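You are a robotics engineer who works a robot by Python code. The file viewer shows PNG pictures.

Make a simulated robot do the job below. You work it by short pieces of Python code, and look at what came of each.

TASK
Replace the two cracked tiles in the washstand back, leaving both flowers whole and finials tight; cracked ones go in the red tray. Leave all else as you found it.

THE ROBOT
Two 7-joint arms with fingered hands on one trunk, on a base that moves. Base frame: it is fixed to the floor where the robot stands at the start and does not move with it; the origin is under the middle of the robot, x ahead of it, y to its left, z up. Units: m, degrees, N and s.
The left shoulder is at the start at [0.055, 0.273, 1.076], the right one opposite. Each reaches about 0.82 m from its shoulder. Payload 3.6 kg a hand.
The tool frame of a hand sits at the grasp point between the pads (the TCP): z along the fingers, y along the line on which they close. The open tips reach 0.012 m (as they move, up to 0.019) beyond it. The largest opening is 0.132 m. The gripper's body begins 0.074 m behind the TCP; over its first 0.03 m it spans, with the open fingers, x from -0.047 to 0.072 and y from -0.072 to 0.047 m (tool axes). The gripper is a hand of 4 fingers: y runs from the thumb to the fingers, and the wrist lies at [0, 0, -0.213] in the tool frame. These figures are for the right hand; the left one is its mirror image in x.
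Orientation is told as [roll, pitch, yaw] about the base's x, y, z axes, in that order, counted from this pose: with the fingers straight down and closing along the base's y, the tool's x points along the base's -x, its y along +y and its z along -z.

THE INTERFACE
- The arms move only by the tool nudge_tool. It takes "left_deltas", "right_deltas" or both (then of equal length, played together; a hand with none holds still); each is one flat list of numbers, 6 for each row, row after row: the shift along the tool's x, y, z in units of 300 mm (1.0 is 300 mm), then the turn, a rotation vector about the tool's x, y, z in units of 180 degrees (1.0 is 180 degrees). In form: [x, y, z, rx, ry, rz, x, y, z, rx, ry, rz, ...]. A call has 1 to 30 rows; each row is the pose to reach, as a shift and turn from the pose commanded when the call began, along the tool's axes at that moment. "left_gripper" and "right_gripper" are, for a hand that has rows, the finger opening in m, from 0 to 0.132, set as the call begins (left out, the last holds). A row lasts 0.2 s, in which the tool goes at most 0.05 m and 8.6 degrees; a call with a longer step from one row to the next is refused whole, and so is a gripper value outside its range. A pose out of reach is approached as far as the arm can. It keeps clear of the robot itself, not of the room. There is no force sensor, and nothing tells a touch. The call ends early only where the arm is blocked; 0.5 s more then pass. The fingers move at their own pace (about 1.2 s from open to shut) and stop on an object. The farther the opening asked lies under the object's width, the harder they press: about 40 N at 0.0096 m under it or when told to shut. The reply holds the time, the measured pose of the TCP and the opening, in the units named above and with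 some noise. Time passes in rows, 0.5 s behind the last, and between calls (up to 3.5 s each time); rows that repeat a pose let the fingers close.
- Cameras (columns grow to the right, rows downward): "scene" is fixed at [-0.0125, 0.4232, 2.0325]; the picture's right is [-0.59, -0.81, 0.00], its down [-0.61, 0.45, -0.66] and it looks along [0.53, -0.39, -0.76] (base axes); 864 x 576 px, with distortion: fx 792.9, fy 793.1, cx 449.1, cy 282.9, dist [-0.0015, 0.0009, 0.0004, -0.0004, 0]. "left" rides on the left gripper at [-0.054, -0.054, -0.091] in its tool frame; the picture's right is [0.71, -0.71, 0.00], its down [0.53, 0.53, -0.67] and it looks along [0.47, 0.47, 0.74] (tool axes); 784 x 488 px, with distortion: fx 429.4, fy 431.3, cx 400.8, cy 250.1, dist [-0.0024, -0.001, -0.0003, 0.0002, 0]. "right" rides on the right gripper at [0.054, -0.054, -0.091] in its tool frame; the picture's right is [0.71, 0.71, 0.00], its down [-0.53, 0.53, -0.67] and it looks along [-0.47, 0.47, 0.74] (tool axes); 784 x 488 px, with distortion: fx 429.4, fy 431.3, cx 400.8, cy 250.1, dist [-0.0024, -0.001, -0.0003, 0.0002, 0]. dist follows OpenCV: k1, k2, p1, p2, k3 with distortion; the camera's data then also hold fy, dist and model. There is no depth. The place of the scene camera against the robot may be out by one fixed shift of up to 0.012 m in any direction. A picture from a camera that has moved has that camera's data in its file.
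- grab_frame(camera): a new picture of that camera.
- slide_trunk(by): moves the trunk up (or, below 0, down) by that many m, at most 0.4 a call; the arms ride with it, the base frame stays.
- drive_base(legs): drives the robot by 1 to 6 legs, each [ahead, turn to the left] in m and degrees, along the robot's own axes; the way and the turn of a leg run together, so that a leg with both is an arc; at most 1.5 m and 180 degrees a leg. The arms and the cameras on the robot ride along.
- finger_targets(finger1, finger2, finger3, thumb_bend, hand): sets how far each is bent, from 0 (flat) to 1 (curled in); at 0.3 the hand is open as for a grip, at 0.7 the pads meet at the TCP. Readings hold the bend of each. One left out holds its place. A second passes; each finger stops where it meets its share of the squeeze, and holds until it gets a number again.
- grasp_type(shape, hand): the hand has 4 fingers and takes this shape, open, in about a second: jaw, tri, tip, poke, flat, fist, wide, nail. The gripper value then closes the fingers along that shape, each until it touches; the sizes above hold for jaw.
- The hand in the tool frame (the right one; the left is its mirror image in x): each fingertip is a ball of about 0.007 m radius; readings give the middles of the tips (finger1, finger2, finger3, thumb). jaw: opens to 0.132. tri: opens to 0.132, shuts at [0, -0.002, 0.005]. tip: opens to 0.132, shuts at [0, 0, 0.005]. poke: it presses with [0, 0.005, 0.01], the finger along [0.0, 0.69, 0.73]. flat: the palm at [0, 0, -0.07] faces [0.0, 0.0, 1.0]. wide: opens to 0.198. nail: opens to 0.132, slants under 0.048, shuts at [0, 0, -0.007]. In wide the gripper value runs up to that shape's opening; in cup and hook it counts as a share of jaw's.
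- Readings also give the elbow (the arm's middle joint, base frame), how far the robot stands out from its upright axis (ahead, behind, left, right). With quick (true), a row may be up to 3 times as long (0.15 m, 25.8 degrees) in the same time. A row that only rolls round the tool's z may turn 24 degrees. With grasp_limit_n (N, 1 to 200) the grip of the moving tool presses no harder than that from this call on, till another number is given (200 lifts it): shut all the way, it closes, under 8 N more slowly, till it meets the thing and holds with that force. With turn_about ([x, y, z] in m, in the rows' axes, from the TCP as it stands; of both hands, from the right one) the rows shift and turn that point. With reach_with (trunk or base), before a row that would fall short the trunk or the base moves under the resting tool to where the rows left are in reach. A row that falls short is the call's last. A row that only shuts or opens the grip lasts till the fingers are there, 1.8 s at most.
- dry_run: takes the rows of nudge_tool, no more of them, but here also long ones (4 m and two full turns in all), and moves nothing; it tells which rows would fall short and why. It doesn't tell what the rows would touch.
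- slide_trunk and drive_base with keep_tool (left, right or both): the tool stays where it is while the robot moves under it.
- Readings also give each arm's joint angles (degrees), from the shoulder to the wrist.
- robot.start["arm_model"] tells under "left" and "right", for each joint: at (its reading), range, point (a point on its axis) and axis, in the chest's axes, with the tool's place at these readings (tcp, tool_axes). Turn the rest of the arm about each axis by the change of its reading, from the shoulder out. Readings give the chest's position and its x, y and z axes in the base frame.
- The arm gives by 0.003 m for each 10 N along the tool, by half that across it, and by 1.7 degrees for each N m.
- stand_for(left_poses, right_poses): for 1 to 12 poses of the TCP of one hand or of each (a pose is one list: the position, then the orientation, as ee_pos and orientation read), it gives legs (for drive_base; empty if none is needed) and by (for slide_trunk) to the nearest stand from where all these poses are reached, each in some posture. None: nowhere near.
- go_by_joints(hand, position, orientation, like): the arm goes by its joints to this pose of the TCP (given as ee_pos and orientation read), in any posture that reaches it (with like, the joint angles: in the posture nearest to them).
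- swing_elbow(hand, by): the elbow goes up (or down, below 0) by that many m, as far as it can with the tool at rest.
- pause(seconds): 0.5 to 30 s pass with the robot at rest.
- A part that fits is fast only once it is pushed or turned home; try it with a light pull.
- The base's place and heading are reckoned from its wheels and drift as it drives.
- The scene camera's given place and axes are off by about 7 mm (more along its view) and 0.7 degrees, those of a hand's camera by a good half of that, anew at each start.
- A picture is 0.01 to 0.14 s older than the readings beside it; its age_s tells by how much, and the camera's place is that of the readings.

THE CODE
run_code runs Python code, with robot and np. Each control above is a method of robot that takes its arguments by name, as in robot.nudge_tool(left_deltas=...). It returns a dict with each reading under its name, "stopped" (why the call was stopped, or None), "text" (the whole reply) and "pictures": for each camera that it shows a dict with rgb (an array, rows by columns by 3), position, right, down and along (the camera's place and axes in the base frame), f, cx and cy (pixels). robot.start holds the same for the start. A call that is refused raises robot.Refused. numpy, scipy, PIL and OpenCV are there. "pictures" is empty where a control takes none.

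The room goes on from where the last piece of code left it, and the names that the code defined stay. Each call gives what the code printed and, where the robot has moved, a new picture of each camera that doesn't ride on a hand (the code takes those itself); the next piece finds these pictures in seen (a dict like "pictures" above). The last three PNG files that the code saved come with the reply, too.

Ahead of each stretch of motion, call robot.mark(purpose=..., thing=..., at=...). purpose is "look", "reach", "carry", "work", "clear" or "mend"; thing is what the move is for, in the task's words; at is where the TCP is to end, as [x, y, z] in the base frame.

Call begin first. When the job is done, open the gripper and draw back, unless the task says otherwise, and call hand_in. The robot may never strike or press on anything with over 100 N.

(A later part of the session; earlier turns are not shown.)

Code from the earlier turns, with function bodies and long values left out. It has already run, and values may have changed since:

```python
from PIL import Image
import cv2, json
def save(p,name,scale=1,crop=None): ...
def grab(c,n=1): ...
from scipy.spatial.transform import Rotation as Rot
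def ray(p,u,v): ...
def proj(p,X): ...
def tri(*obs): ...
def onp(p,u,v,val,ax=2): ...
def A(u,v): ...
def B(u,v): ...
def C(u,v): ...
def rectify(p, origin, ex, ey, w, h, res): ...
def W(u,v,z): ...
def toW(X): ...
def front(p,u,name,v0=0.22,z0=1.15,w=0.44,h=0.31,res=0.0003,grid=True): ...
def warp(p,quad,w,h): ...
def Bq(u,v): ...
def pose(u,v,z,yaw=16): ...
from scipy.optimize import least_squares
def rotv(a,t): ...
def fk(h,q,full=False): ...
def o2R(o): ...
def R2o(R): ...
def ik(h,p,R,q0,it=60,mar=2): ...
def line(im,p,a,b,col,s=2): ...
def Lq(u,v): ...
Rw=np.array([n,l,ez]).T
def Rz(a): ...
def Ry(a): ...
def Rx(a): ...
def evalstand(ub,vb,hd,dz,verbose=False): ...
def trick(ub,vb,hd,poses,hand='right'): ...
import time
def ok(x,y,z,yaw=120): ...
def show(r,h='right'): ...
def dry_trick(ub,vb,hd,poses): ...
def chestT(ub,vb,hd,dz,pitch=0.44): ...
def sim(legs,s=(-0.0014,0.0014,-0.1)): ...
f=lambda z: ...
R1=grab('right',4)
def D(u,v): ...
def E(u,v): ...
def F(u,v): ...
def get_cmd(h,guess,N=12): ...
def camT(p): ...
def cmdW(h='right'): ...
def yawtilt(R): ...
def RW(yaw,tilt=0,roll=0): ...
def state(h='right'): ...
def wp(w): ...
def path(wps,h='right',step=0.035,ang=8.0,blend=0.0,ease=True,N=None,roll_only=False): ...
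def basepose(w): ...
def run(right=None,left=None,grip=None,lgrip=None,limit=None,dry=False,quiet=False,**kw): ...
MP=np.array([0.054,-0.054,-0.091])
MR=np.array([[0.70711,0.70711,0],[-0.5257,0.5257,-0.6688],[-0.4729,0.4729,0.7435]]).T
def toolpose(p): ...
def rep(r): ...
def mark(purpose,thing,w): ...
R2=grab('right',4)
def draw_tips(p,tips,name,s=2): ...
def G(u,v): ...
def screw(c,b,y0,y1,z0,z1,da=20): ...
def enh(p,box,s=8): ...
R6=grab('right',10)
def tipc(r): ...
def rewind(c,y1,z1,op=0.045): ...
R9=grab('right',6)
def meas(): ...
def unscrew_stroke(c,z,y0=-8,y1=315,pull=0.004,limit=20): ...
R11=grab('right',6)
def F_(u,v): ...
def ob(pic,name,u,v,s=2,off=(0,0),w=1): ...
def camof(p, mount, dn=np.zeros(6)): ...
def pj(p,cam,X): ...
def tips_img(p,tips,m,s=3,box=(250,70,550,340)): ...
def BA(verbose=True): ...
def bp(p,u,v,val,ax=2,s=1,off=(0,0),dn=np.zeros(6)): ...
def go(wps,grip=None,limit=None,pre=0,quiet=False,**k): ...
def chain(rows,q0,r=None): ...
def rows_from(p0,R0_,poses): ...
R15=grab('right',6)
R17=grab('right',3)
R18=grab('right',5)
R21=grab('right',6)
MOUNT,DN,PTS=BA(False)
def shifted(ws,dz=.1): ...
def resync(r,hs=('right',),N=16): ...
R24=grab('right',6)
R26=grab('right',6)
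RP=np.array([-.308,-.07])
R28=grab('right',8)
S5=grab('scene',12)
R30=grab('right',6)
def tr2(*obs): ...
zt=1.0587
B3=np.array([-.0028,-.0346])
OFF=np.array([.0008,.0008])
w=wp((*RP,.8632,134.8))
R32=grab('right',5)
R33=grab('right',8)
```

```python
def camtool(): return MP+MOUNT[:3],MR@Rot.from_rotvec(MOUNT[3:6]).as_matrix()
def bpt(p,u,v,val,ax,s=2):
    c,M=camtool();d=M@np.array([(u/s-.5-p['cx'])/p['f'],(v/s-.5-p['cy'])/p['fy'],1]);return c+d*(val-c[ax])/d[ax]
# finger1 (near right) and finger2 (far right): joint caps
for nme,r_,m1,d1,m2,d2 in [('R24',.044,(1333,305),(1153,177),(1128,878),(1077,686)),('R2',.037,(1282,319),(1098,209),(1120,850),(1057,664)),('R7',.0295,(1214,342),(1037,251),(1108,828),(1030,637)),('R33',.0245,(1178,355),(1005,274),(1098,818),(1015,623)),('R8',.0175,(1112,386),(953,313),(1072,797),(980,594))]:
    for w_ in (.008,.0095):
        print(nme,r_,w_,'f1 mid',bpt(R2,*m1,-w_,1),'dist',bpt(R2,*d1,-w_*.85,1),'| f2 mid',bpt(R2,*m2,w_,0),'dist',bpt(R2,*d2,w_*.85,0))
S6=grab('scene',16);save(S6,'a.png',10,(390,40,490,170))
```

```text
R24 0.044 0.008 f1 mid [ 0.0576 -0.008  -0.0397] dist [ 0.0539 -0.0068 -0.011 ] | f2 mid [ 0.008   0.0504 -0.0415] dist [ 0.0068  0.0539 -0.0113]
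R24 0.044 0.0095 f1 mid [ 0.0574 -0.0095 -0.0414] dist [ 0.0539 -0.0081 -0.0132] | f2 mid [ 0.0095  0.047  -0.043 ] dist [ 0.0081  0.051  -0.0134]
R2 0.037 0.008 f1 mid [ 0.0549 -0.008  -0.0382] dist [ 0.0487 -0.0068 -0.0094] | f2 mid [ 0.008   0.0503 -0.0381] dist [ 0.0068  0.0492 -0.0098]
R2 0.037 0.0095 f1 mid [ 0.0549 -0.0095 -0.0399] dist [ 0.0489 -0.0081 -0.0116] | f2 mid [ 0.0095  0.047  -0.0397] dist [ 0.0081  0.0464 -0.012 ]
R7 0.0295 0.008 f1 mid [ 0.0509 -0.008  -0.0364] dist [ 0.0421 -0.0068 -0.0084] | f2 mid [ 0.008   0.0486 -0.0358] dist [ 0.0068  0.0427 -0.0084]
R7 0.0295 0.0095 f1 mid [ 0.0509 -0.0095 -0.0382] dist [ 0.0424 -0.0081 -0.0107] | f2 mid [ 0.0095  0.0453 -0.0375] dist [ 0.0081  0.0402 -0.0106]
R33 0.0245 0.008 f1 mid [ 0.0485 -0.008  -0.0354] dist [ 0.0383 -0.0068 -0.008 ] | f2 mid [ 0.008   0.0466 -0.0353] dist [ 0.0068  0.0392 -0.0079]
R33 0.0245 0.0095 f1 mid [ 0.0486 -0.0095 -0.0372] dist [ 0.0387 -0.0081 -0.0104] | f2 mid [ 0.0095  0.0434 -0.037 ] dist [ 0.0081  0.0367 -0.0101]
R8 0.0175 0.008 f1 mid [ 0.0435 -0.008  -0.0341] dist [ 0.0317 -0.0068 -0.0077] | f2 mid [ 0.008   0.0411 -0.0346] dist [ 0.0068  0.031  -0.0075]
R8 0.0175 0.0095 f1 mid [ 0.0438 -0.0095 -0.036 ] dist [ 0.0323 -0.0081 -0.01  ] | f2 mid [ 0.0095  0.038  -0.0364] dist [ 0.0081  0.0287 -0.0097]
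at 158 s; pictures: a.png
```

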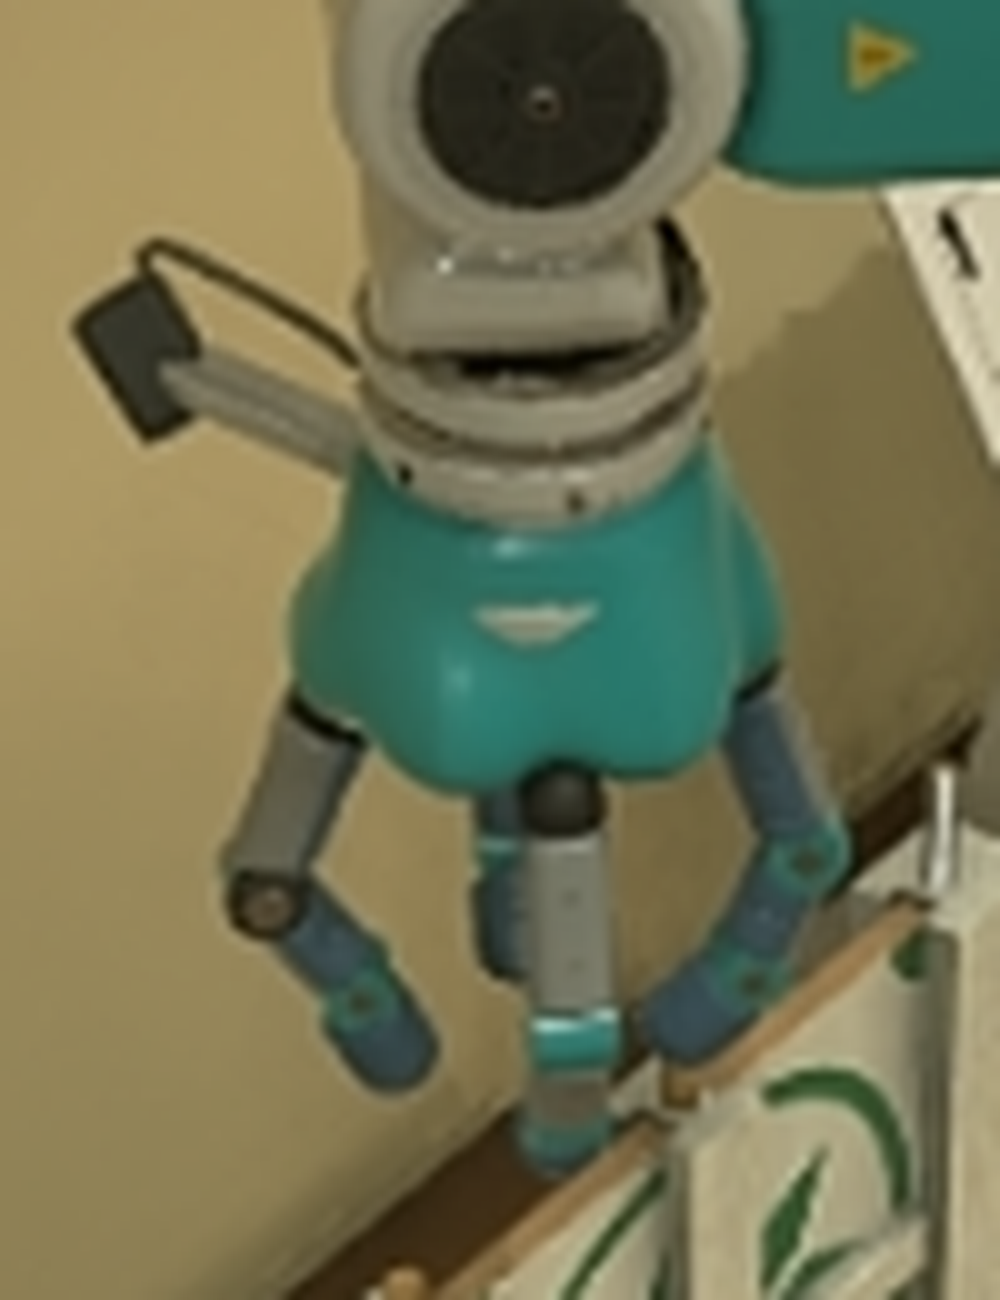

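```python
from scipy.ndimage import map_coordinates
FP=dict(u0=-.0027,v0=.0062,psi=-.0035,zt=1.058,zs=.897,p=.0815,hw=.0108,hd=.0127,gw=.005,ww=.0059,pin=.152,pout=.181,pd=.0140,st=.0085,z1=.972,z2=.984,tt=.004,ztile=1.057,sl=.0295)
def f2w(P_,X):
    X=np.array(X,float);c,s=np.cos(P_['psi']),np.sin(P_['psi'])
    return np.stack([P_['u0']+c*X[...,0]-s*X[...,1],P_['v0']+s*X[...,0]+c*X[...,1],X[...,2]],-1)
def w2f(P_,X):
    X=np.array(X,float);c,s=np.cos(P_['psi']),np.sin(P_['psi']);a=X[...,0]-P_['u0'];b=X[...,1]-P_['v0']
    return np.stack([c*a+s*b,-s*a+c*b,X[...,2]],-1)
def uprights(P_):
    out=[(k*P_['p']-P_['hw'],k*P_['p']+P_['hw'],P_['hd']) for k in (-1,0,1)]
    return [(-P_['pout'],-P_['pin'],P_['pd'])]+out+[(P_['pin'],P_['pout'],P_['pd'])]
BAYI={4:0,3:1,2:2,1:3}
def frame_segs(P_,st):
    S={};zt,zs=P_['zt'],P_['zs'];g=P_['hw']-P_['ww']
    for i,(a,b,d) in enumerate(uprights(P_)):
        for sg in (1,-1):
            S['vA%d%d'%(i,sg)]=([sg*d,a,zs+.006],[sg*d,a,zt-.004],sg);S['vB%d%d'%(i,sg)]=([sg*d,b,zs+.006],[sg*d,b,zt-.004],sg)
            S['bt%d%d'%(i,sg)]=([sg*d,a+.002,zs],[sg*d,b-.002,zs],sg)
            if not st.get('railon'):
                S['tp%d%d'%(i,sg)]=([sg*d,a+.002,zt],[sg*d,b-.002,zt],0)
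                if i>0: S['ga%d%d'%(i,sg)]=([sg*P_['gw'],a+.0015,zt],[sg*P_['gw'],a+g-.001,zt],0);S['sa%d%d'%(i,sg)]=([sg*(P_['gw']+.0015),a,zt],[sg*(d-.0015),a,zt],0)
                if i<4: S['gb%d%d'%(i,sg)]=([sg*P_['gw'],b-.0015,zt],[sg*P_['gw'],b-g+.001,zt],0);S['sb%d%d'%(i,sg)]=([sg*(P_['gw']+.0015),b,zt],[sg*(d-.0015),b,zt],0)
        if not st.get('railon'):
            if i>0: S['wa%d'%i]=([-P_['gw']+.0015,a+g,zt],[P_['gw']-.0015,a+g,zt],0)
            if i<4: S['wb%d'%i]=([-P_['gw']+.0015,b-g,zt],[P_['gw']-.0015,b-g,zt],0)
    for bay,i in BAYI.items():
        vc=(i-1.5)*P_['p'];lev=st.get(bay,3)
        for sg in (1,-1):
            if lev>=2: S['sl%d%d'%(bay,sg)]=([sg*P_['st'],vc-.024,P_['z1']],[sg*P_['st'],vc+.024,P_['z1']],sg)
            if lev>=3:
                S['sj%d%d'%(bay,sg)]=([sg*P_['tt'],vc-.024,P_['z2']],[sg*P_['tt'],vc+.024,P_['z2']],sg)
                if not st.get('railon'): S['tt%d%d'%(bay,sg)]=([sg*P_['tt'],vc-.026,P_['ztile']],[sg*P_['tt'],vc+.026,P_['ztile']],0)
            if lev>=1: S['tb%d%d'%(bay,sg)]=([sg*P_['tt'],vc-.024,zs],[sg*P_['tt'],vc+.024,zs],sg)
    return S
def frame_boxes(P_,st):
    Bx=[];g=P_['hw']-P_['ww'];zt,zs=P_['zt'],P_['zs']
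    for i,(a,b,d) in enumerate(uprights(P_)):
        Bx+=[([P_['gw'],a,zs],[d,b,zt]),([-d,a,zs],[-P_['gw'],b,zt]),([-d,a+g,zs],[d,b-g,zt])]
        vc=[-.1665,-P_['p'],0,P_['p'],.1665][i];Bx.append(([-.0048,vc-.0048,zt],[.0048,vc+.0048,zt+(.03 if i in(0,4) else .014)]))
    for bay,i in BAYI.items():
        vc=(i-1.5)*P_['p'];lev=st.get(bay,3)
        if lev>=1: Bx.append(([-P_['tt'],vc-.034,zs],[P_['tt'],vc+.034,P_['z1']]))
        if lev>=2: Bx.append(([-P_['st'],vc-.0295,P_['z1']],[P_['st'],vc+.0295,P_['z2']]))
        if lev>=3: Bx.append(([-P_['tt'],vc-.034,P_['z2']],[P_['tt'],vc+.034,P_['ztile']]))
    if 'rail' in st: z=1.0587+st['rail'];Bx.append(([-.0185,-.191,z-.001],[.0185,.191,z+.016]));Bx.append(([-.009,-.12,z],[.009,.12,z+.065]))
    return Bx
def hit_boxes(c,X,Bx,eps=.0006):
    occ=np.zeros(len(X),bool);d=X-c
    for lo,hi in Bx:
        lo=np.array(lo)+eps;hi=np.array(hi)-eps
        with np.errstate(all='ignore'): t1=(lo-c)/d;t2=(hi-c)/d
        tn=np.minimum(t1,t2).max(1);tf=np.maximum(t1,t2).min(1);occ|=(tn<tf)&(tn<1)&(tf>0)
    return occ
def fingerpts(r_,thumb=False):
    rs=[.007,.0175,.0245,.0295,.044,.073,.105]
    rm=np.interp(r_,rs,[.036,.0435,.0485,.051,.0576,.065,.068]);zm=np.interp(r_,rs,[-.032,-.0335,-.035,-.036,-.039,-.043,-.05])
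    rd=np.interp(r_,rs,[.021,.0315,.0383,.042,.0539,.074,.094]);zd=np.interp(r_,rs,[-.006,-.007,-.0075,-.008,-.0105,-.013,-.03])
    zt_=np.interp(r_,[.073,.105],[.005,-.019])
    return np.array([[.032,-.078],[rm,zm+(.004 if thumb else 0)],[rd,zd],[r_,zt_]])
DIRS=np.array([[1,0],[0,1],[-1,0],[0,-1]])
def hand_spheres(rs,rad=(.0105,.0095,.0085)):
    out=[]
    for k,(d,r_) in enumerate(zip(DIRS,rs)):
        J=fingerpts(r_,k==3)
        for j in range(3):
            for t in np.linspace(0,1,7):
                a=J[j]*(1-t)+J[j+1]*t;out.append([d[0]*a[0],d[1]*a[0],a[1],rad[j],k])
    return np.array(out)
def finger_mask(p,rs,grow=3):
    m=np.zeros(p['rgb'].shape[:2],'uint8')
    if rs is None or p['f']>700: return m
    cam=camtool()
    for x,y,z,rad,k in hand_spheres(rs if np.ndim(rs) else [rs]*4):
        X=np.array([x,y,z]);d=((X-cam[0])@cam[1]);
        if d[2]<.012: continue
        u=pj(p,cam,X)[0];cv2.circle(m,(int(u[0]),int(u[1])),int(rad*p['f']*np.linalg.norm(d)/d[2]**2+grow),1,-1)
    return m
def logimg(p):
    if '_log' not in p: p['_log']=np.dstack([cv2.GaussianBlur(np.log(np.asarray(p['rgb'],'float32')[...,k]+15),(0,0),.6) for k in range(3)])
    return p['_log']
def find_edges(p,uv,nrm,tan,R_):
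    L=logimg(p);ts=np.arange(-R_-1,R_+1.01,.25);prof=0
    for o in (-1.2,0,1.2):
        q=uv[:,None,:]+ts[None,:,None]*nrm[:,None,:]+o*tan[:,None,:]
        prof=prof+np.stack([map_coordinates(L[...,k],[q[...,1],q[...,0]],order=1,mode='nearest') for k in range(3)],-1)/3
    g=np.linalg.norm(prof[:,4:]-prof[:,:-4],axis=2);tg=ts[2:-2]
    i=np.argmax(g*np.exp(-.5*(tg/(R_*1.2))**2),1);ok=(i>0)&(i<len(tg)-1);i=np.clip(i,1,len(tg)-2);ar=np.arange(len(i))
    w=np.clip(g-.6*g[ar,i][:,None],0,None)*(np.abs(tg[None]-tg[i][:,None])<=1.25)
    d=(w*tg).sum(1)/np.maximum(w.sum(1),1e-9)
    return d,ok&(g[ar,i]>.035),g[ar,i]
def edgefit(views,P0,free,segfun,boxfun,sched=(5,3,2,1.5),show=None,spacing=4,verbose=False):
    # views: list of dict(p,st,rs,[sig]) ; free: {name:prior sd}; segfun(P,view)->{name:(A,B,side)} in W
    names=list(free);nv=len(views);x=np.zeros(len(names)+6*nv)
    def un(x):
        P_=dict(P0)
        for k,nm in enumerate(names): P_[nm]=P0[nm]+x[k]
        return P_,x[len(names):].reshape(-1,6)
    def cam_(v,d):
        if v['p']['f']>700:
            c,M=camof(v['p'],MOUNT);return c+d[:3],Rot.from_rotvec(d[3:]).as_matrix()@M
        return camof(v['p'],MOUNT,d)
    for it,R_ in enumerate(sched):
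        P_,dn=un(x);M_=[]
        for vi,v in enumerate(views):
            p=v['p'];cam=cam_(v,dn[vi]);mask=v.setdefault('mask',finger_mask(p,v.get('rs')));H,Wd=mask.shape;m=[]
            for nm,(A_,B_,side) in segfun(P_,v).items():
                A_=np.array(A_);B_=np.array(B_)
                if side and (cam[0][0]-A_[0])*side<0: continue
                if min(((np.array([A_,B_])-cam[0])@cam[1])[:,2])<.02: continue
                e=pj(p,cam,[A_,B_]);Ln=np.linalg.norm(e[1]-e[0])
                if Ln<2: continue
                t=np.linspace(0,1,int(min(40,max(2,Ln/spacing))));X=A_+t[:,None]*(B_-A_);uv=pj(p,cam,X)
                ok=(uv[:,0]>4)&(uv[:,0]<Wd-5)&(uv[:,1]>4)&(uv[:,1]<H-5);ok[ok]&=mask[uv[ok,1].astype(int),uv[ok,0].astype(int)]==0
                if ok.any(): ok[ok]&=~boxfun(P_,v,cam[0],X[ok])
                if not ok.any(): continue
                tan=np.tile((e[1]-e[0])/Ln,(ok.sum(),1));nrm=tan[:,::-1]*[1,-1];d,good,g=find_edges(p,uv[ok],nrm,tan,R_)
                if good.any(): m.append((nm,t[ok][good],(uv[ok]+d[:,None]*nrm)[good],nrm[good],np.clip(g[good]/.15,.3,1)))
            M_.append(m)
        def res(x,parts=False):
            P_,dn=un(x);r=[]
            for vi,v in enumerate(views):
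                cam=cam_(v,dn[vi]);S=segfun(P_,v)
                if not M_[vi]: continue
                X=np.vstack([np.array(S[nm][0])+t[:,None]*(np.array(S[nm][1])-S[nm][0]) for nm,t,q,nr,w in M_[vi]])
                q=np.vstack([m[2] for m in M_[vi]]);nr=np.vstack([m[3] for m in M_[vi]]);w=np.concatenate([m[4] for m in M_[vi]])
                e=((pj(v['p'],cam,X)-q)*nr).sum(1)
                r.append(e if parts else np.sign(e)*np.sqrt(2*(np.sqrt(1+(e/.4)**2)-1))*w*.6)
            if parts: return r
            r.append(x[:len(names)]/np.array([free[k] for k in names]))
            for v,d in zip(views,dn): sg=v.get('sig',(.0005,.0015));r.append(np.r_[d[:3]/sg[0],d[3:]/sg[1]])
            return np.concatenate(r)
        s=least_squares(res,x,x_scale=1e-3,diff_step=None,max_nfev=15);x=s.x
    P_,dn=un(x);sd=np.sqrt(np.diag(np.linalg.inv(s.jac.T@s.jac)))
    if verbose:
        print({k:'%.4f(%.1f)'%(P_[k],sd[i]*1e3) for i,k in enumerate(names)})
        for v,d,e in zip(views,dn,res(x,True)): print((d[:3]*1e3).round(2),np.degrees(d[3:]).round(2),len(e),'med|e|',np.median(np.abs(e)).round(2))
    for vi,fn,sc,box in (show or []):
        v=views[vi];p=v['p'];im=cv2.resize(p['rgb'],None,fx=sc,fy=sc,interpolation=cv2.INTER_CUBIC);cam=cam_(v,dn[vi]);S=segfun(P_,v)
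        for nm,t,q,nr,w in M_[vi]:
            uv=(pj(p,cam,np.array(S[nm][0])+t[:,None]*(np.array(S[nm][1])-S[nm][0]))+.5)*sc-.5
            for a,b in zip(uv,(q+.5)*sc-.5): cv2.circle(im,(int(b[0]*16),int(b[1]*16)),24,(255,0,0),-1,cv2.LINE_AA,4);cv2.circle(im,(int(a[0]*16),int(a[1]*16)),14,(0,255,255),-1,cv2.LINE_AA,4)
        if box: im=im[int(box[1]*sc):int(box[3]*sc),int(box[0]*sc):int(box[2]*sc)]
        Image.fromarray(im).save(fn)
    return P_,dn
def fseg(P_,v): 
    S=frame_segs(P_,v['st']);K=list(S);X=f2w(P_,[[S[k][0],S[k][1]] for k in K]);return {k:(X[i,0],X[i,1],S[k][2]) for i,k in enumerate(K)}
def fbox(P_,v,c,X): return hit_boxes(w2f(P_,c),w2f(P_,X),frame_boxes(P_,v['st']))
on=dict(rail=0,railon=1)
views=[dict(p=R33,st={},rs=.0245),dict(p=R28,st=dict(rail=.035),rs=.030),dict(p=R26,st=on,rs=.030),dict(p=R18,st=on,rs=.018),dict(p=R24,st=on,rs=.044),dict(p=R9,st=on,rs=.018),dict(p=R15,st=on,rs=.0295),dict(p=R17,st=on,rs=.018),dict(p=R1,st=on,rs=.073),dict(p=R11,st=on,rs=.018),dict(p=S5,st={},sig=(.003,.003))]
t=time.time()
FP1,dn=edgefit(views,FP,{k:.003 for k in FP if k!='sl'},fseg,fbox,sched=(3,2.5,1.5),show=[(0,'a.png',2,(0,0,784,200)),(8,'b.png',3,(130,0,450,340)),(10,'c.png',7,(345,110,515,300))],verbose=True);print(time.time()-t)
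```

```text
{'u0': '-0.0025(0.2)', 'v0': '0.0066(0.2)', 'psi': '-0.0025(0.5)', 'zt': '1.0570(0.3)', 'zs': '0.9029(0.4)', 'p': '0.0829(0.1)', 'hw': '0.0109(0.0)', 'hd': '0.0117(0.0)', 'gw': '0.0049(0.1)', 'ww': '0.0061(0.1)', 'pin': '0.1536(0.2)', 'pout': '0.1824(0.2)', 'pd': '0.0132(0.1)', 'st': '0.0087(0.1)', 'z1': '0.9730(0.5)', 'z2': '0.9861(0.3)', 'tt': '0.0036(0.0)', 'ztile': '1.0559(0.3)'}
[ 0.6   0.15 -0.14] [ 0.04 -0.17 -0.03] 661 med|e| 0.16
[-0.24  0.93 -0.11] [-0.04 -0.16  0.03] 624 med|e| 0.16
[-0.5   0.79  0.47] [ 0.15 -0.15 -0.07] 612 med|e| 0.13
[-0.61  0.2   0.35] [ 0.07 -0.08  0.04] 270 med|e| 0.12
[-0.09  0.92 -0.22] [ 0.05 -0.14  0.01] 305 med|e| 0.12
[0.33 0.14 0.32] [-0.04  0.14  0.01] 257 med|e| 0.15
[-0.39 -1.9  -0.74] [-0.18  0.01 -0.02] 125 med|e| 0.27
[-0.06 -0.98  0.79] [0.   0.08 0.13] 160 med|e| 0.32
[ 0.75 -0.33 -0.83] [-0.13  0.06 -0.07] 228 med|e| 0.21
[ 0.17  0.2  -0.03] [-0.03  0.06  0.01] 174 med|e| 0.22
[ 1.8  -4.2  -0.93] [0.01 0.15 0.16] 250 med|e| 0.28
20.318082809448242
at 158 s; pictures: a.png, b.png, c.png
```

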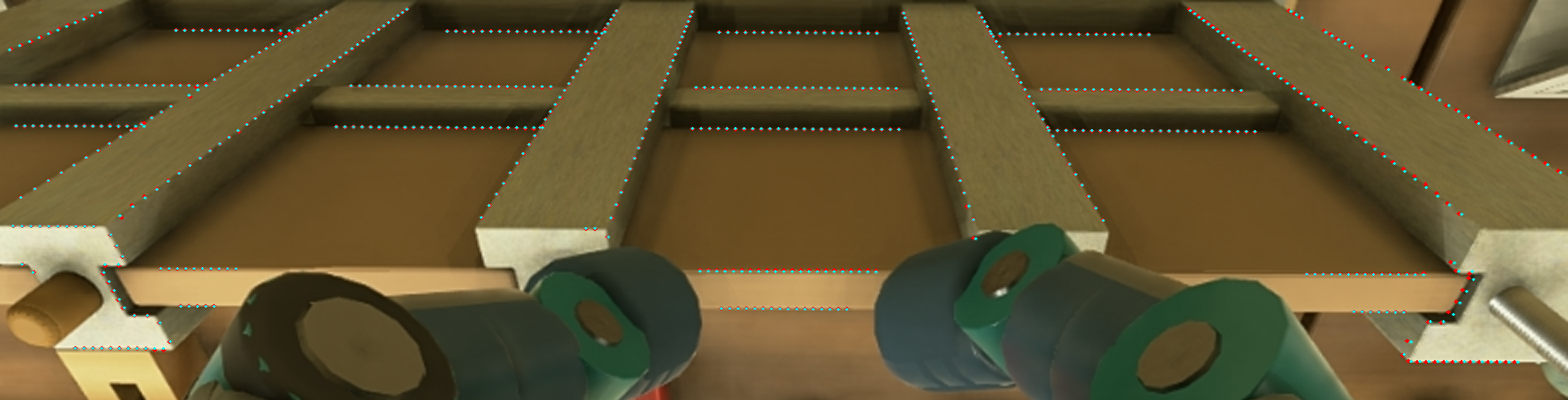

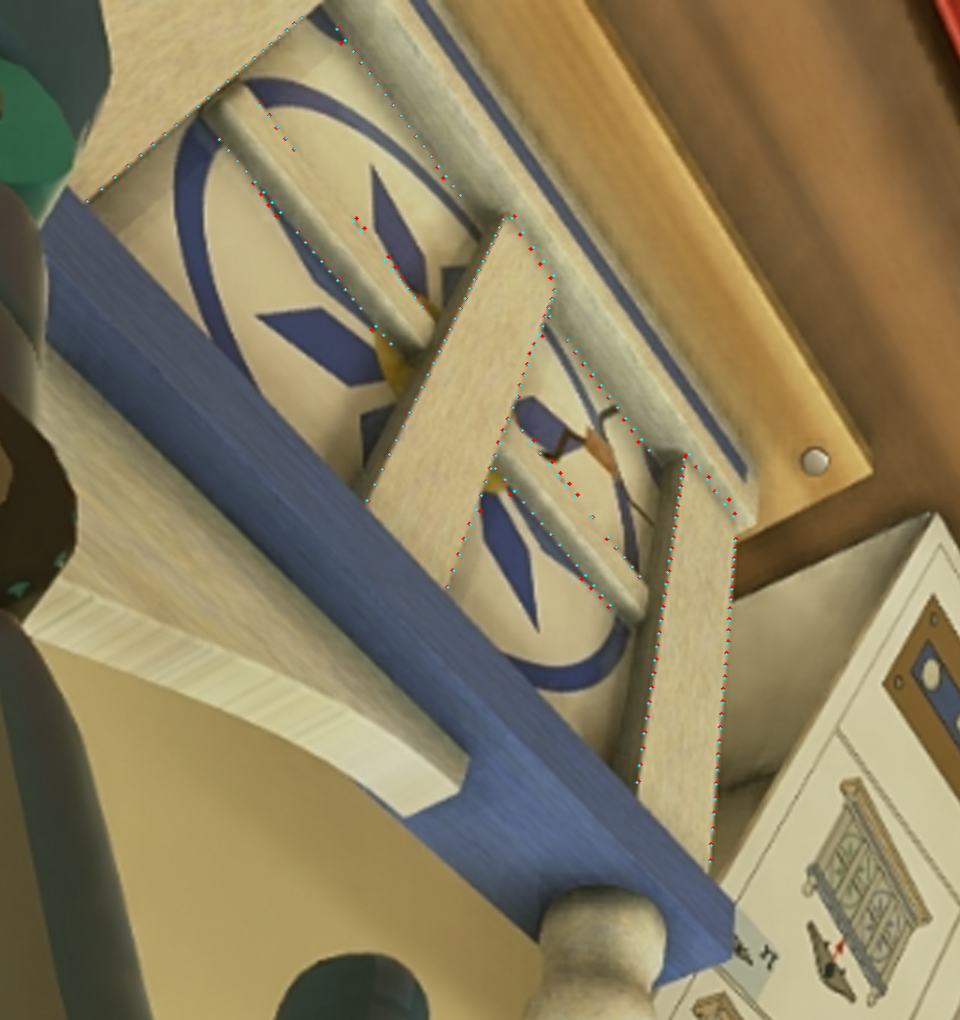

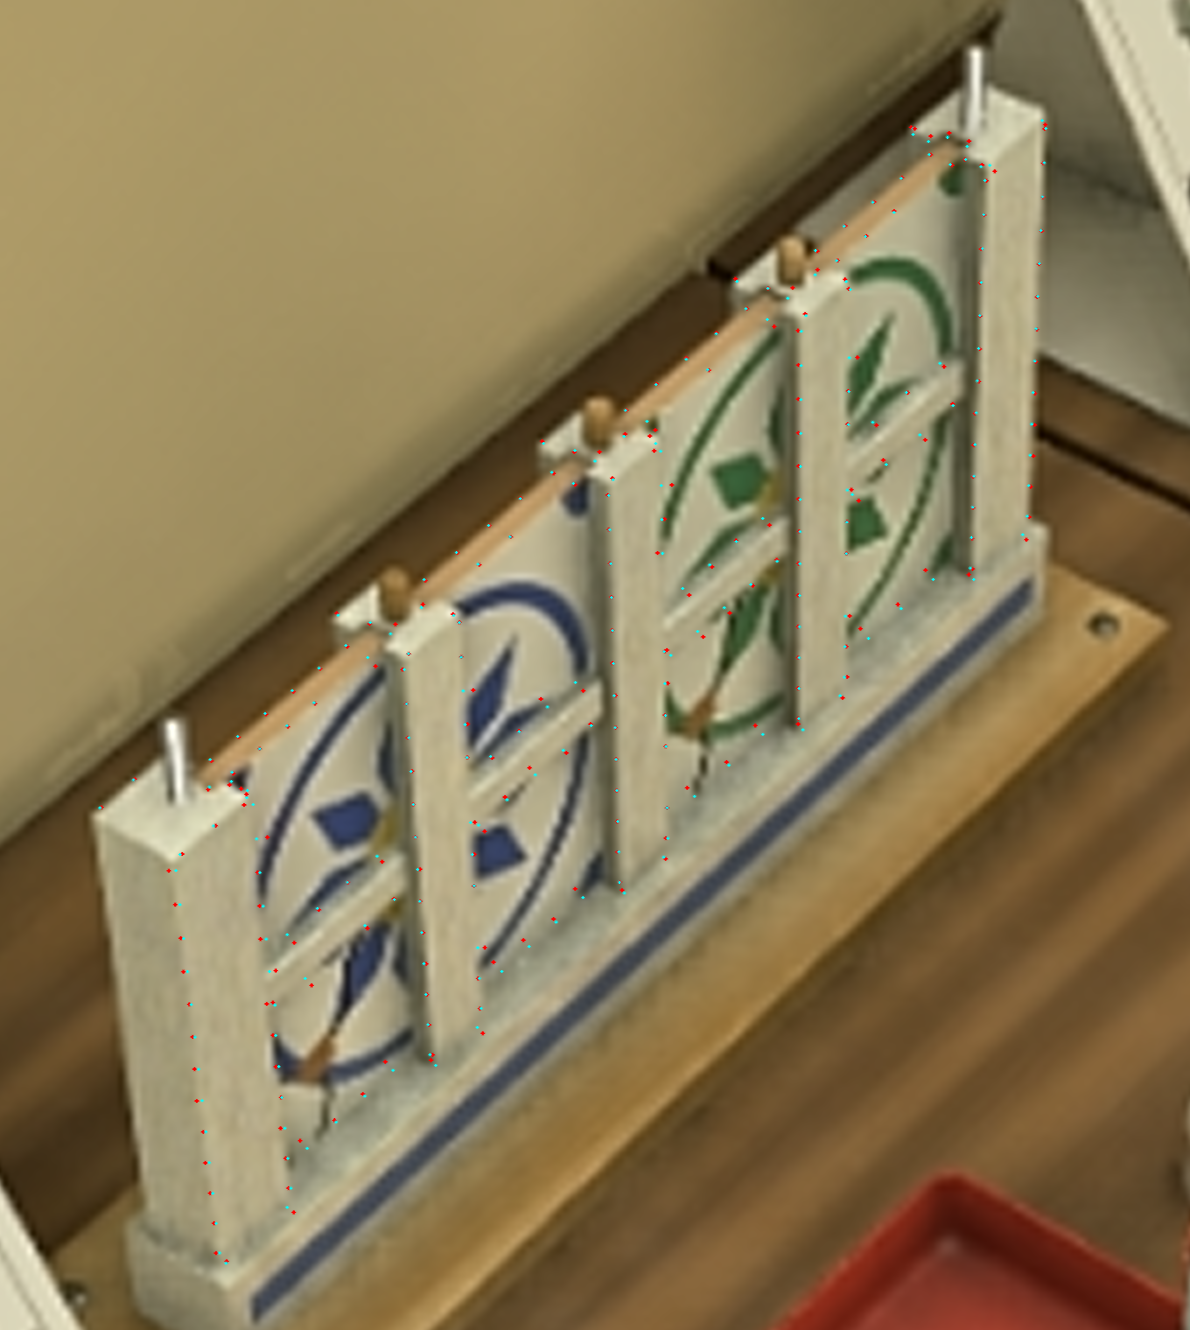

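```python
import re
code_edgefit=None
def edgefit(views,P0,free,segfun,boxfun,sched=(5,3,2,1.5),show=None,spacing=4,verbose=False,segrep=False):
    names=list(free);nv=len(views);x=np.zeros(len(names)+6*nv)
    def un(x):
        P_=dict(P0)
        for k,nm in enumerate(names): P_[nm]=P0.get(nm,0)+x[k]
        return P_,x[len(names):].reshape(-1,6)
    def cam_(v,d,P_):
        if v['p']['f']>700:
            c,M=camof(v['p'],MOUNT);return c+d[:3],Rot.from_rotvec(d[3:]).as_matrix()@M
        return camof(v['p'],MOUNT+np.array([P_.get('m%d'%i,0) for i in range(12)]),d)
    for it,R_ in enumerate(sched):
        P_,dn=un(x);M_=[]
        for vi,v in enumerate(views):
            p=v['p'];cam=cam_(v,dn[vi],P_)
            if 'mask' not in v: v['mask']=finger_mask(p,v.get('rs'))
            mask=v['mask'];H,Wd=mask.shape;m=[]
            for nm,(A_,B_,side) in segfun(P_,v).items():
                A_=np.array(A_);B_=np.array(B_)
                if side and (cam[0][0]-A_[0])*side<0: continue
                if min(((np.array([A_,B_])-cam[0])@cam[1])[:,2])<.02: continue
                e=pj(p,cam,[A_,B_]);Ln=np.linalg.norm(e[1]-e[0])
                if Ln<2: continue
                t=np.linspace(0,1,int(min(30,max(2,Ln/spacing))));X=A_+t[:,None]*(B_-A_);uv=pj(p,cam,X)
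                ok=(uv[:,0]>4)&(uv[:,0]<Wd-5)&(uv[:,1]>4)&(uv[:,1]<H-5);ok[ok]&=mask[uv[ok,1].astype(int),uv[ok,0].astype(int)]==0
                if ok.any(): ok[ok]&=~boxfun(P_,v,cam[0],X[ok])
                if not ok.any(): continue
                tan=np.tile((e[1]-e[0])/Ln,(ok.sum(),1));nrm=tan[:,::-1]*[1,-1];d,good,g=find_edges(p,uv[ok],nrm,tan,R_)
                if good.any(): m.append((nm,t[ok][good],(uv[ok]+d[:,None]*nrm)[good],nrm[good],np.clip(g[good]/.15,.3,1)))
            M_.append(m)
        pk=[(np.concatenate([np.full(len(a[1]),i) for i,a in enumerate(m)]),np.concatenate([a[1] for a in m]),np.vstack([a[2] for a in m]),np.vstack([a[3] for a in m]),np.concatenate([a[4] for a in m])) if m else None for m in M_]
        cache={};fs=.4 if R_<=2 else .8
        def res(x,parts=False):
            P_,dn=un(x);r=[];kp=x[:len(names)].tobytes()
            for vi,v in enumerate(views):
                if not M_[vi]:
                    if parts: r.append(np.zeros(0))
                    continue
                idx,t,q,nr,w=pk[vi];key=(vi,kp)
                if key not in cache:
                    S=segfun(P_,v);AB=np.array([[S[a[0]][0],S[a[0]][1]] for a in M_[vi]]);cache[key]=AB[idx,0]+t[:,None]*(AB[idx,1]-AB[idx,0])
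                k2=(vi,kp,dn[vi].tobytes())
                if k2 not in cache: cache[k2]=((pj(v['p'],cam_(v,dn[vi],P_),cache[key])-q)*nr).sum(1)
                e=cache[k2]
                r.append(e if parts else np.sign(e)*np.sqrt(2*(np.sqrt(1+(e/fs)**2)-1))*w*.6)
            if parts: return r
            r.append(x[:len(names)]/np.array([free[k] for k in names]))
            for v,d in zip(views,dn): sg=v.get('sig',(.0006,.0015));r.append(np.r_[d[:3]/sg[0],d[3:]/sg[1]])
            return np.concatenate(r)
        s=least_squares(res,x,x_scale=1e-3,max_nfev=12);x=s.x
    P_,dn=un(x);sd=np.sqrt(np.diag(np.linalg.inv(s.jac.T@s.jac)))
    if verbose:
        print({k:'%.4f(%.1f)'%(P_[k],sd[i]*1e3) for i,k in enumerate(names)})
        for v,d,e in zip(views,dn,res(x,True)): print('  dn',(d[:3]*1e3).round(2),np.degrees(d[3:]).round(2),len(e),'med|e|',np.median(np.abs(e)).round(2))
    if segrep:
        for vi,e in enumerate(res(x,True)):
            if vi in segrep: print(vi,{a[0]:(len(a[1]),round(float(np.median(e[pk[vi][0]==i])),1)) for i,a in enumerate(M_[vi])})
    for vi,fn,sc,box in (show or []):
        v=views[vi];p=v['p'];im=cv2.resize(p['rgb'],None,fx=sc,fy=sc,interpolation=cv2.INTER_CUBIC);cam=cam_(v,dn[vi],P_);S=segfun(P_,v)
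        for nm,t,q,nr,w in M_[vi]:
            uv=(pj(p,cam,np.array(S[nm][0])+t[:,None]*(np.array(S[nm][1])-S[nm][0]))+.5)*sc-.5
            for a,b in zip(uv,(q+.5)*sc-.5): cv2.circle(im,(int(b[0]*16),int(b[1]*16)),24,(255,0,0),-1,cv2.LINE_AA,4);cv2.circle(im,(int(a[0]*16),int(a[1]*16)),14,(0,255,255),-1,cv2.LINE_AA,4)
        if box: im=im[int(box[1]*sc):int(box[3]*sc),int(box[0]*sc):int(box[2]*sc)]
        Image.fromarray(im).save(fn)
    return P_,dn
FP2=dict(FP1);FP2.update(hd=.0125,pin=.155,pout=.183,pd=.014)
free={k:.002 for k in FP if k!='sl'};free.update(m0=.0006,m1=.0006,m3=.003,m4=.003,m5=.003)
t=time.time()
FP2,dn=edgefit(views[:-1],FP2,free,fseg,fbox,sched=(4,3,2,2),show=[(0,'a.png',2,(0,0,784,200)),(1,'b.png',2,(0,0,784,200)),(6,'c.png',2,(0,0,784,200))],verbose=True,segrep=[0,1]);print(time.time()-t)
```

```text
{'u0': '-0.0026(0.2)', 'v0': '0.0062(0.2)', 'psi': '-0.0022(1.2)', 'zt': '1.0566(0.3)', 'zs': '0.9016(0.5)', 'p': '0.0831(0.1)', 'hw': '0.0110(0.0)', 'hd': '0.0118(0.0)', 'gw': '0.0048(0.1)', 'ww': '0.0060(0.1)', 'pin': '0.1554(0.2)', 'pout': '0.1842(0.3)', 'pd': '0.0127(0.1)', 'st': '0.0089(0.1)', 'z1': '0.9728(0.6)', 'z2': '0.9854(0.4)', 'tt': '0.0036(0.0)', 'ztile': '1.0554(0.3)', 'm0': '-0.0003(0.2)', 'm1': '0.0002(0.2)', 'm3': '0.0034(0.6)', 'm4': '0.0001(0.9)', 'm5': '-0.0008(1.0)'}
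  dn [ 0.79 -0.44  0.03] [ 0.    0.01 -0.02] 617 med|e| 0.13
  dn [-0.19  0.45  0.04] [-0.08 -0.01  0.02] 568 med|e| 0.14
  dn [-0.42  0.31  0.49] [ 0.11  0.02 -0.08] 550 med|e| 0.13
  dn [-0.48 -0.63  0.7 ] [-0.03  0.05  0.04] 282 med|e| 0.11
  dn [-0.21  0.46  0.03] [ 0.01 -0.04 -0.  ] 290 med|e| 0.13
  dn [ 0.19 -0.01  0.03] [ 0.    0.02 -0.01] 263 med|e| 0.16
  dn [-0.39  0.2   0.06] [0.04 0.01 0.  ] 166 med|e| 0.2
  dn [ 0.35  0.3  -0.42] [-0.06  0.04  0.03] 207 med|e| 0.17
  dn [ 0.2  -0.68 -0.24] [-0.04  0.07  0.05] 229 med|e| 0.16
  dn [ 0.18  0.06 -0.44] [ 0.   -0.04 -0.02] 176 med|e| 0.2
0 {'vA01': (19, -0.2), 'vB01': (29, -0.0), 'tp01': (8, -0.5), 'gb01': (2, 0.4), 'sb01': (3, -0.3), 'tp0-1': (11, -0.8), 'gb0-1': (2, 0.1), 'sb0-1': (3, 0.1), 'wb0': (5, 0.0), 'vA11': (29, 0.1), 'vB11': (26, -0.1), 'vA21': (27, -0.0), 'vB21': (29, -0.1), 'tp21': (2, -0.2), 'sa21': (1, -0.4), 'vA31': (29, -0.0), 'vB31': (26, 0.1), 'tp31': (10, 0.1), 'ga31': (2, -0.4), 'sa31': (3, -0.1), 'gb31': (1, -0.1), 'tp3-1': (11, 0.2), 'ga3-1': (2, 0.0), 'sa3-1': (2, 0.2), 'wa3': (5, -0.2), 'wb3': (1, 0.3), 'vA41': (9, 0.3), 'sl41': (24, -0.1), 'sj41': (25, 0.0), 'tt41': (12, 0.4), 'tb41': (19, 0.2), 'tt4-1': (6, 0.2), 'sl31': (25, -0.2), 'sj31': (25, -0.1), 'tt31': (18, 0.8), 'tb31': (19, 0.2), 'tt3-1': (13, 0.2), 'sl21': (24, -0.1), 'sj21': (25, -0.2), 'tt21': (9, -0.1), 'tb21': (19, 0.0), 'tt2-1': (4, 0.1), 'sl11': (23, -0.1), 'sj11': (15, -0.0), 'tb11': (15, 0.1)}
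1 {'vA01': (11, -0.1), 'vB01': (19, 0.1), 'vA11': (27, 0.1), 'vB11': (27, 0.0), 'tp11': (13, 0.4), 'sa11': (3, -0.6), 'sb11': (1, -0.7), 'vA21': (23, -0.1), 'vB21': (24, -0.0), 'tp21': (13, 0.8), 'ga21': (2, 0.3), 'sa21': (2, 0.1), 'gb21': (2, -0.3), 'sb21': (2, 0.1), 'wa2': (3, 1.7), 'wb2': (3, -0.2), 'vA31': (27, 0.0), 'vB31': (27, -0.1), 'tp31': (3, 0.3), 'sb31': (1, 0.8), 'vA41': (19, -0.2), 'vB41': (11, 0.0), 'sl41': (24, 0.0), 'sj41': (22, 0.1), 'tt41': (19, -1.3), 'tb41': (17, -0.2), 'sl31': (24, 0.1), 'sj31': (25, 0.2), 'tt31': (2, -0.9), 'tb31': (19, -0.1), 'sl21': (24, -0.1), 'sj21': (25, 0.1), 'tt21': (3, 0.9), 'tb21': (19, -0.0), 'sl11': (24, -0.1), 'sj11': (22, 0.1), 'tt11': (19, -0.7), 'tb11': (17, 0.1)}
7.411744832992554
at 158 s; pictures: a.png, b.png, c.png
```

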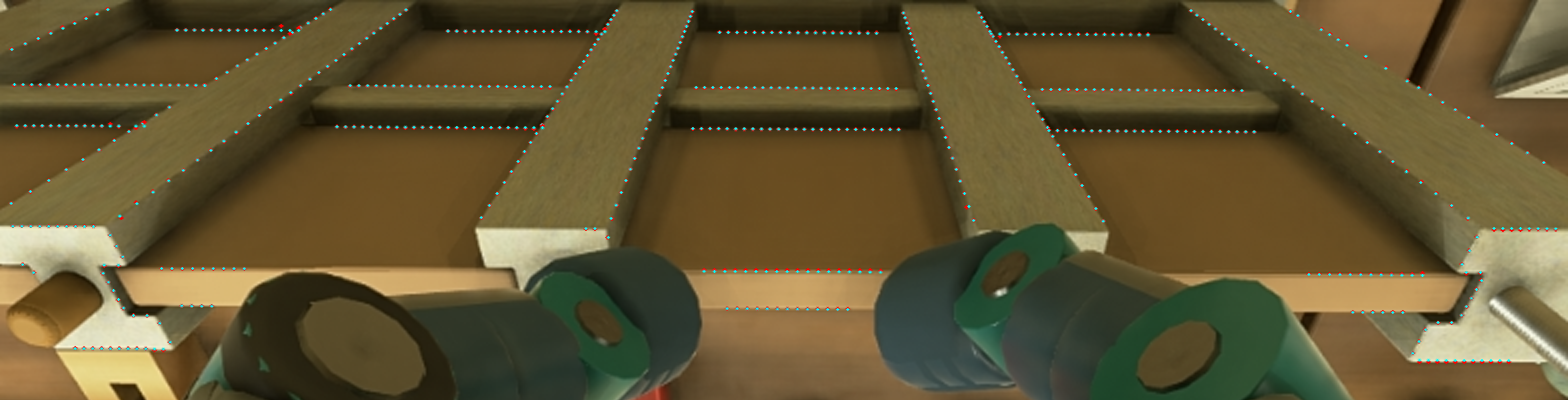

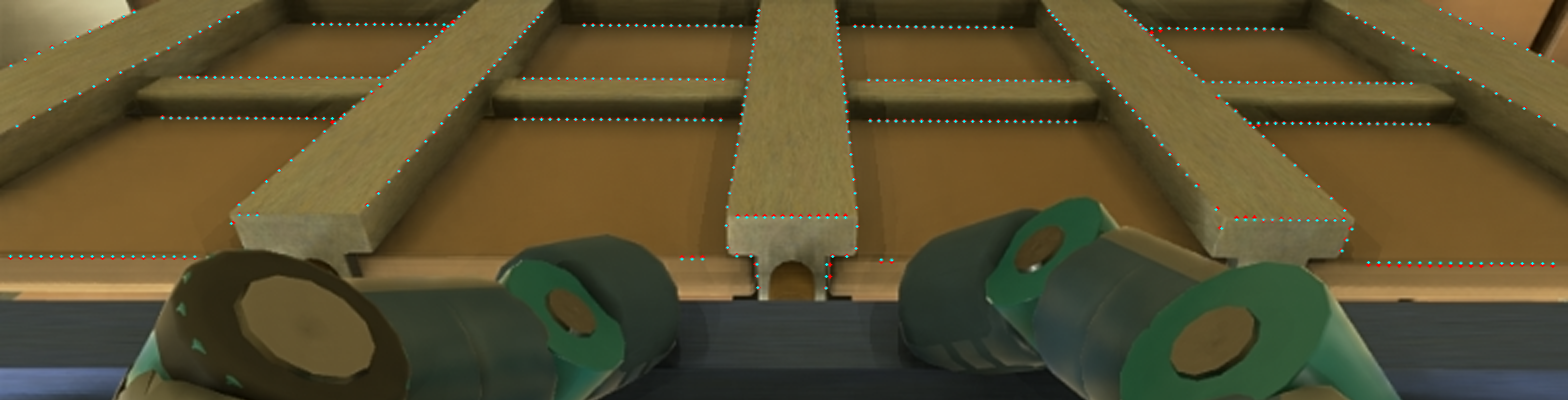

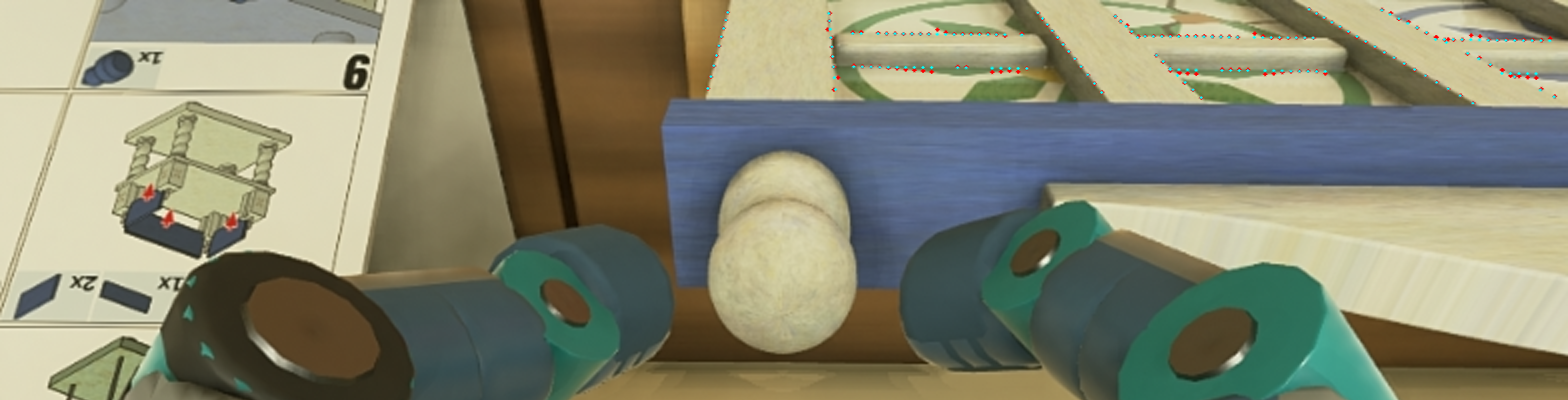

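```python
MOUNT=MOUNT+np.array([FP2.get('m%d'%i,0) for i in range(12)]);FP={k:v for k,v in FP2.items() if not re.match(r'm\d',k)}
print('dowel top',bp(R33,36,323,.0893,1,2),'stud',bp(R21,791,245,-.1600,1,2))
B3=f2w(FP,[0,-.5*FP['p'],0])[:2];B1=f2w(FP,[0,1.5*FP['p'],0])[:2];print(B3,B1)
def locate(p,st,rs,show=None):
    v=dict(p=p,st=st,rs=rs);P_,dn=edgefit([v],FP,{},fseg,fbox,sched=(4,2.5,1.5),show=show)
    t,Rt=toolpose(p);t=toW(t)+dn[0,:3];Rt=Rot.from_rotvec(dn[0,3:]).as_matrix()@Rw.T@Rt;y,ln=yawtilt(Rt)
    s=state();print('true tcp',t,'frame',w2f(FP,t),'yaw %.2f tilt %.2f roll %.2f'%(y,-ln[1],ln[0]),'true-cmd mm',((t-s[:3])*1e3).round(2));return t,Rt
G3=np.array([-.0024,-.0339]);YW=134.7
r=go([(*G3,1.043,YW)],step=0.018); R34=grab('right',4); locate(R34,{},.0245)
r=run([state()],grip=0,limit=15); R35=grab('right',6); locate(R35,{},.014); save(R35,'r.png',2)
```

```text
dowel top [-0.0028  0.0893  1.0682] stud [-0.0042 -0.16    1.0831]
[-0.0027 -0.0353] [-0.0024  0.1309]
t=158.9 cmd [ -0.0024  -0.0339   1.043  134.7     -0.       0.    ] 
   err mm [-0.32 -1.35 -1.75] deg [ 0.18  0.1  -0.07] open 0.0358 q [42.4, 71.7, -48.4, 92.4, -100.1, 82.8, -3.2]
   tips [[0.0243, -0.0001, 0.0056], [0.0007, 0.0251, 0.0054], [-0.0239, 0.0001, 0.0047], [-0.0005, -0.0251, 0.0054]] [0.59, 0.59, 0.59, 0.59]
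true tcp [-0.0021 -0.0345  1.0416] frame [ 0.0006 -0.0407  1.0416] yaw 134.98 tilt 0.16 roll 0.08 true-cmd mm [ 0.3  -0.61 -1.41]
t=160.4 cmd [ -0.0024  -0.0339   1.043  134.7     -0.       0.    ] 
   err mm [-0.23 -1.32 -1.29] deg [ 0.21  0.14 -0.1 ] open 0.0112 q [42.4, 71.7, -48.4, 92.5, -100.1, 82.9, -3.2]
   tips [[0.0117, 0.0005, 0.005], [-0.0005, 0.012, 0.0047], [-0.0118, 0.0002, 0.0057], [0.0, -0.0117, 0.0054]] [0.67, 0.67, 0.67, 0.66]
true tcp [-0.002  -0.0345  1.0423] frame [ 0.0008 -0.0407  1.0423] yaw 135.00 tilt 0.19 roll 0.05 true-cmd mm [ 0.43 -0.61 -0.73]
at 160 s; pictures: scene, r.png
```

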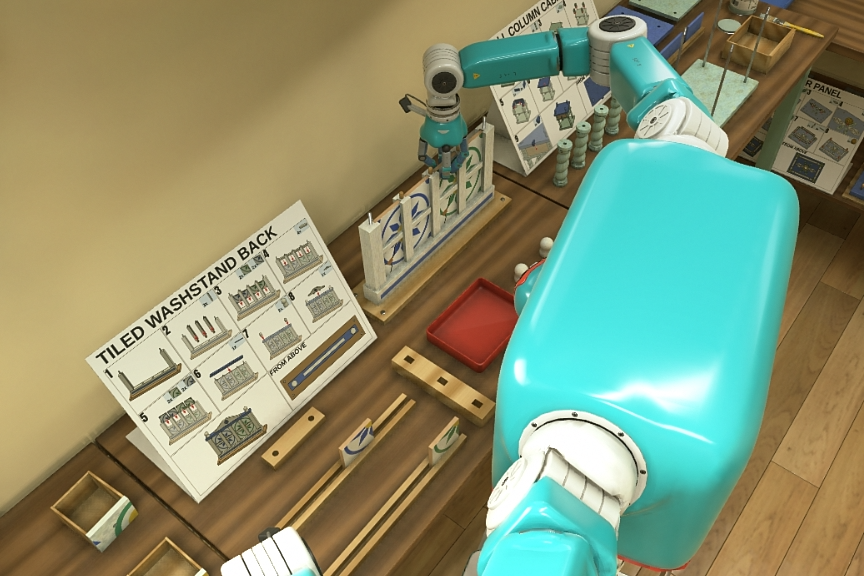

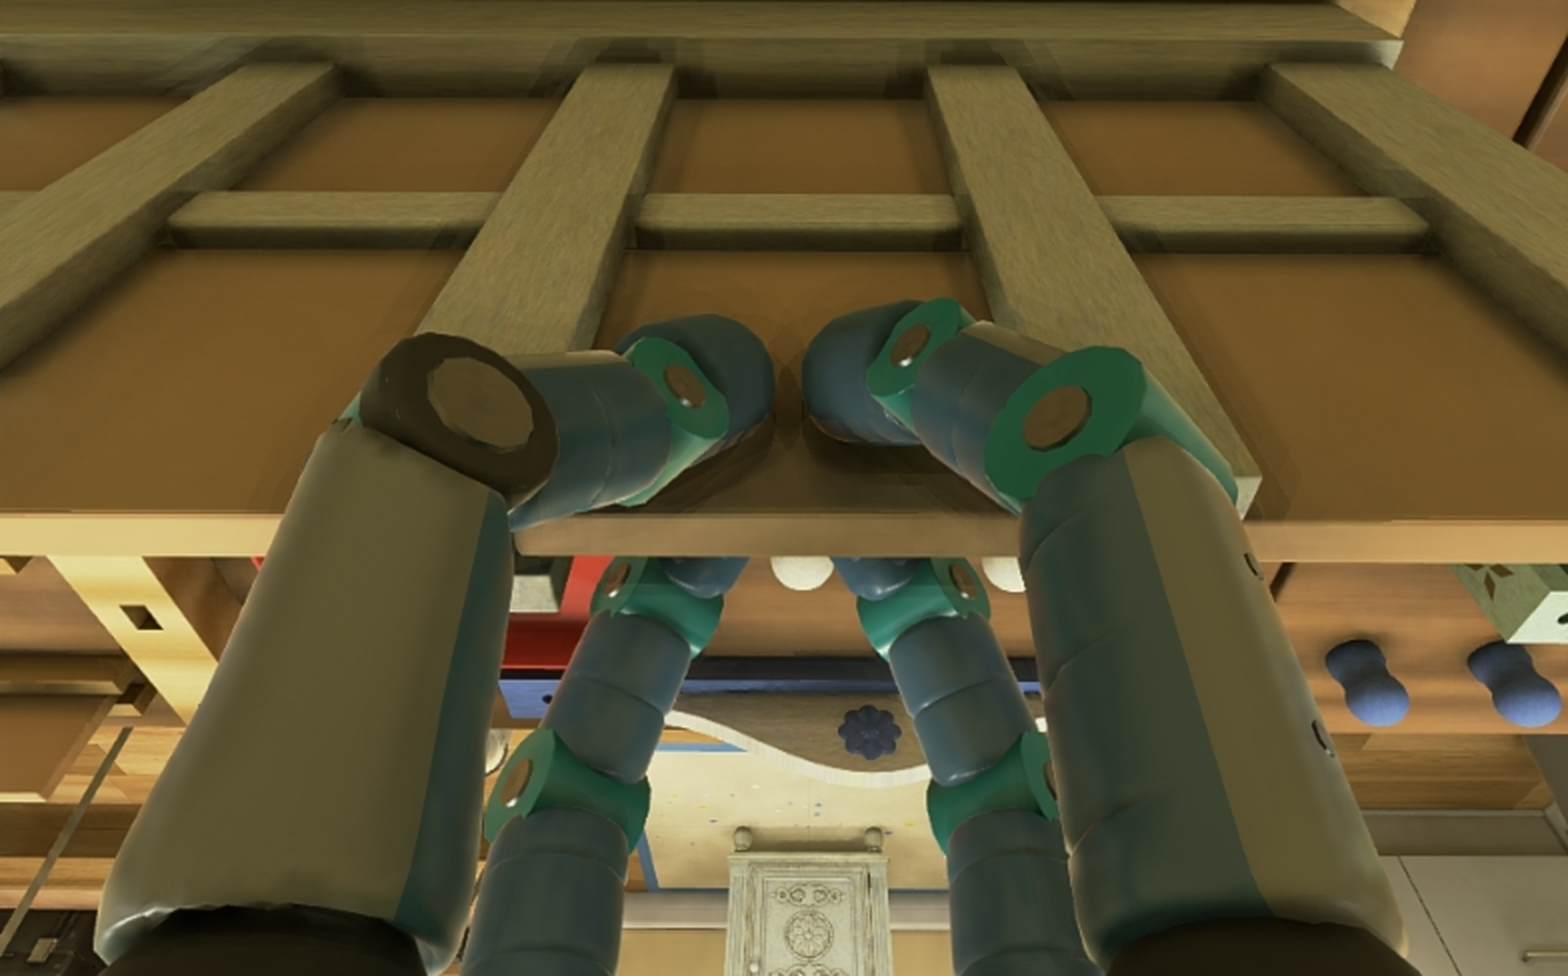

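```python
mark('carry','upper green tile of bay 3',(-.195,.358,0.908))
r=run(path([(G3[0]-.0003,G3[1],1.119,YW)],step=0.011)); R36=grab('right',8); save(R36,'r.png',2)
S7=grab('scene',10); save(S7,'a.png',7,(330,380,500,500))
```

```text
t=162.7 cmd [ -0.0027  -0.0339   1.119  134.7     -0.       0.    ] 
   err mm [ 0.07 -2.06 -1.62] deg [0.32 0.16 0.05] open 0.0112 q [47.9, 76.2, -45.0, 95.6, -94.4, 90.6, -2.2]
   tips [[0.011, 0.0, 0.0041], [0.0001, 0.0108, 0.005], [-0.0109, 0.0002, 0.0053], [0.0, -0.0111, 0.0052]] [0.68, 0.68, 0.68, 0.67]
at 163 s; pictures: scene, r.png, a.png
```

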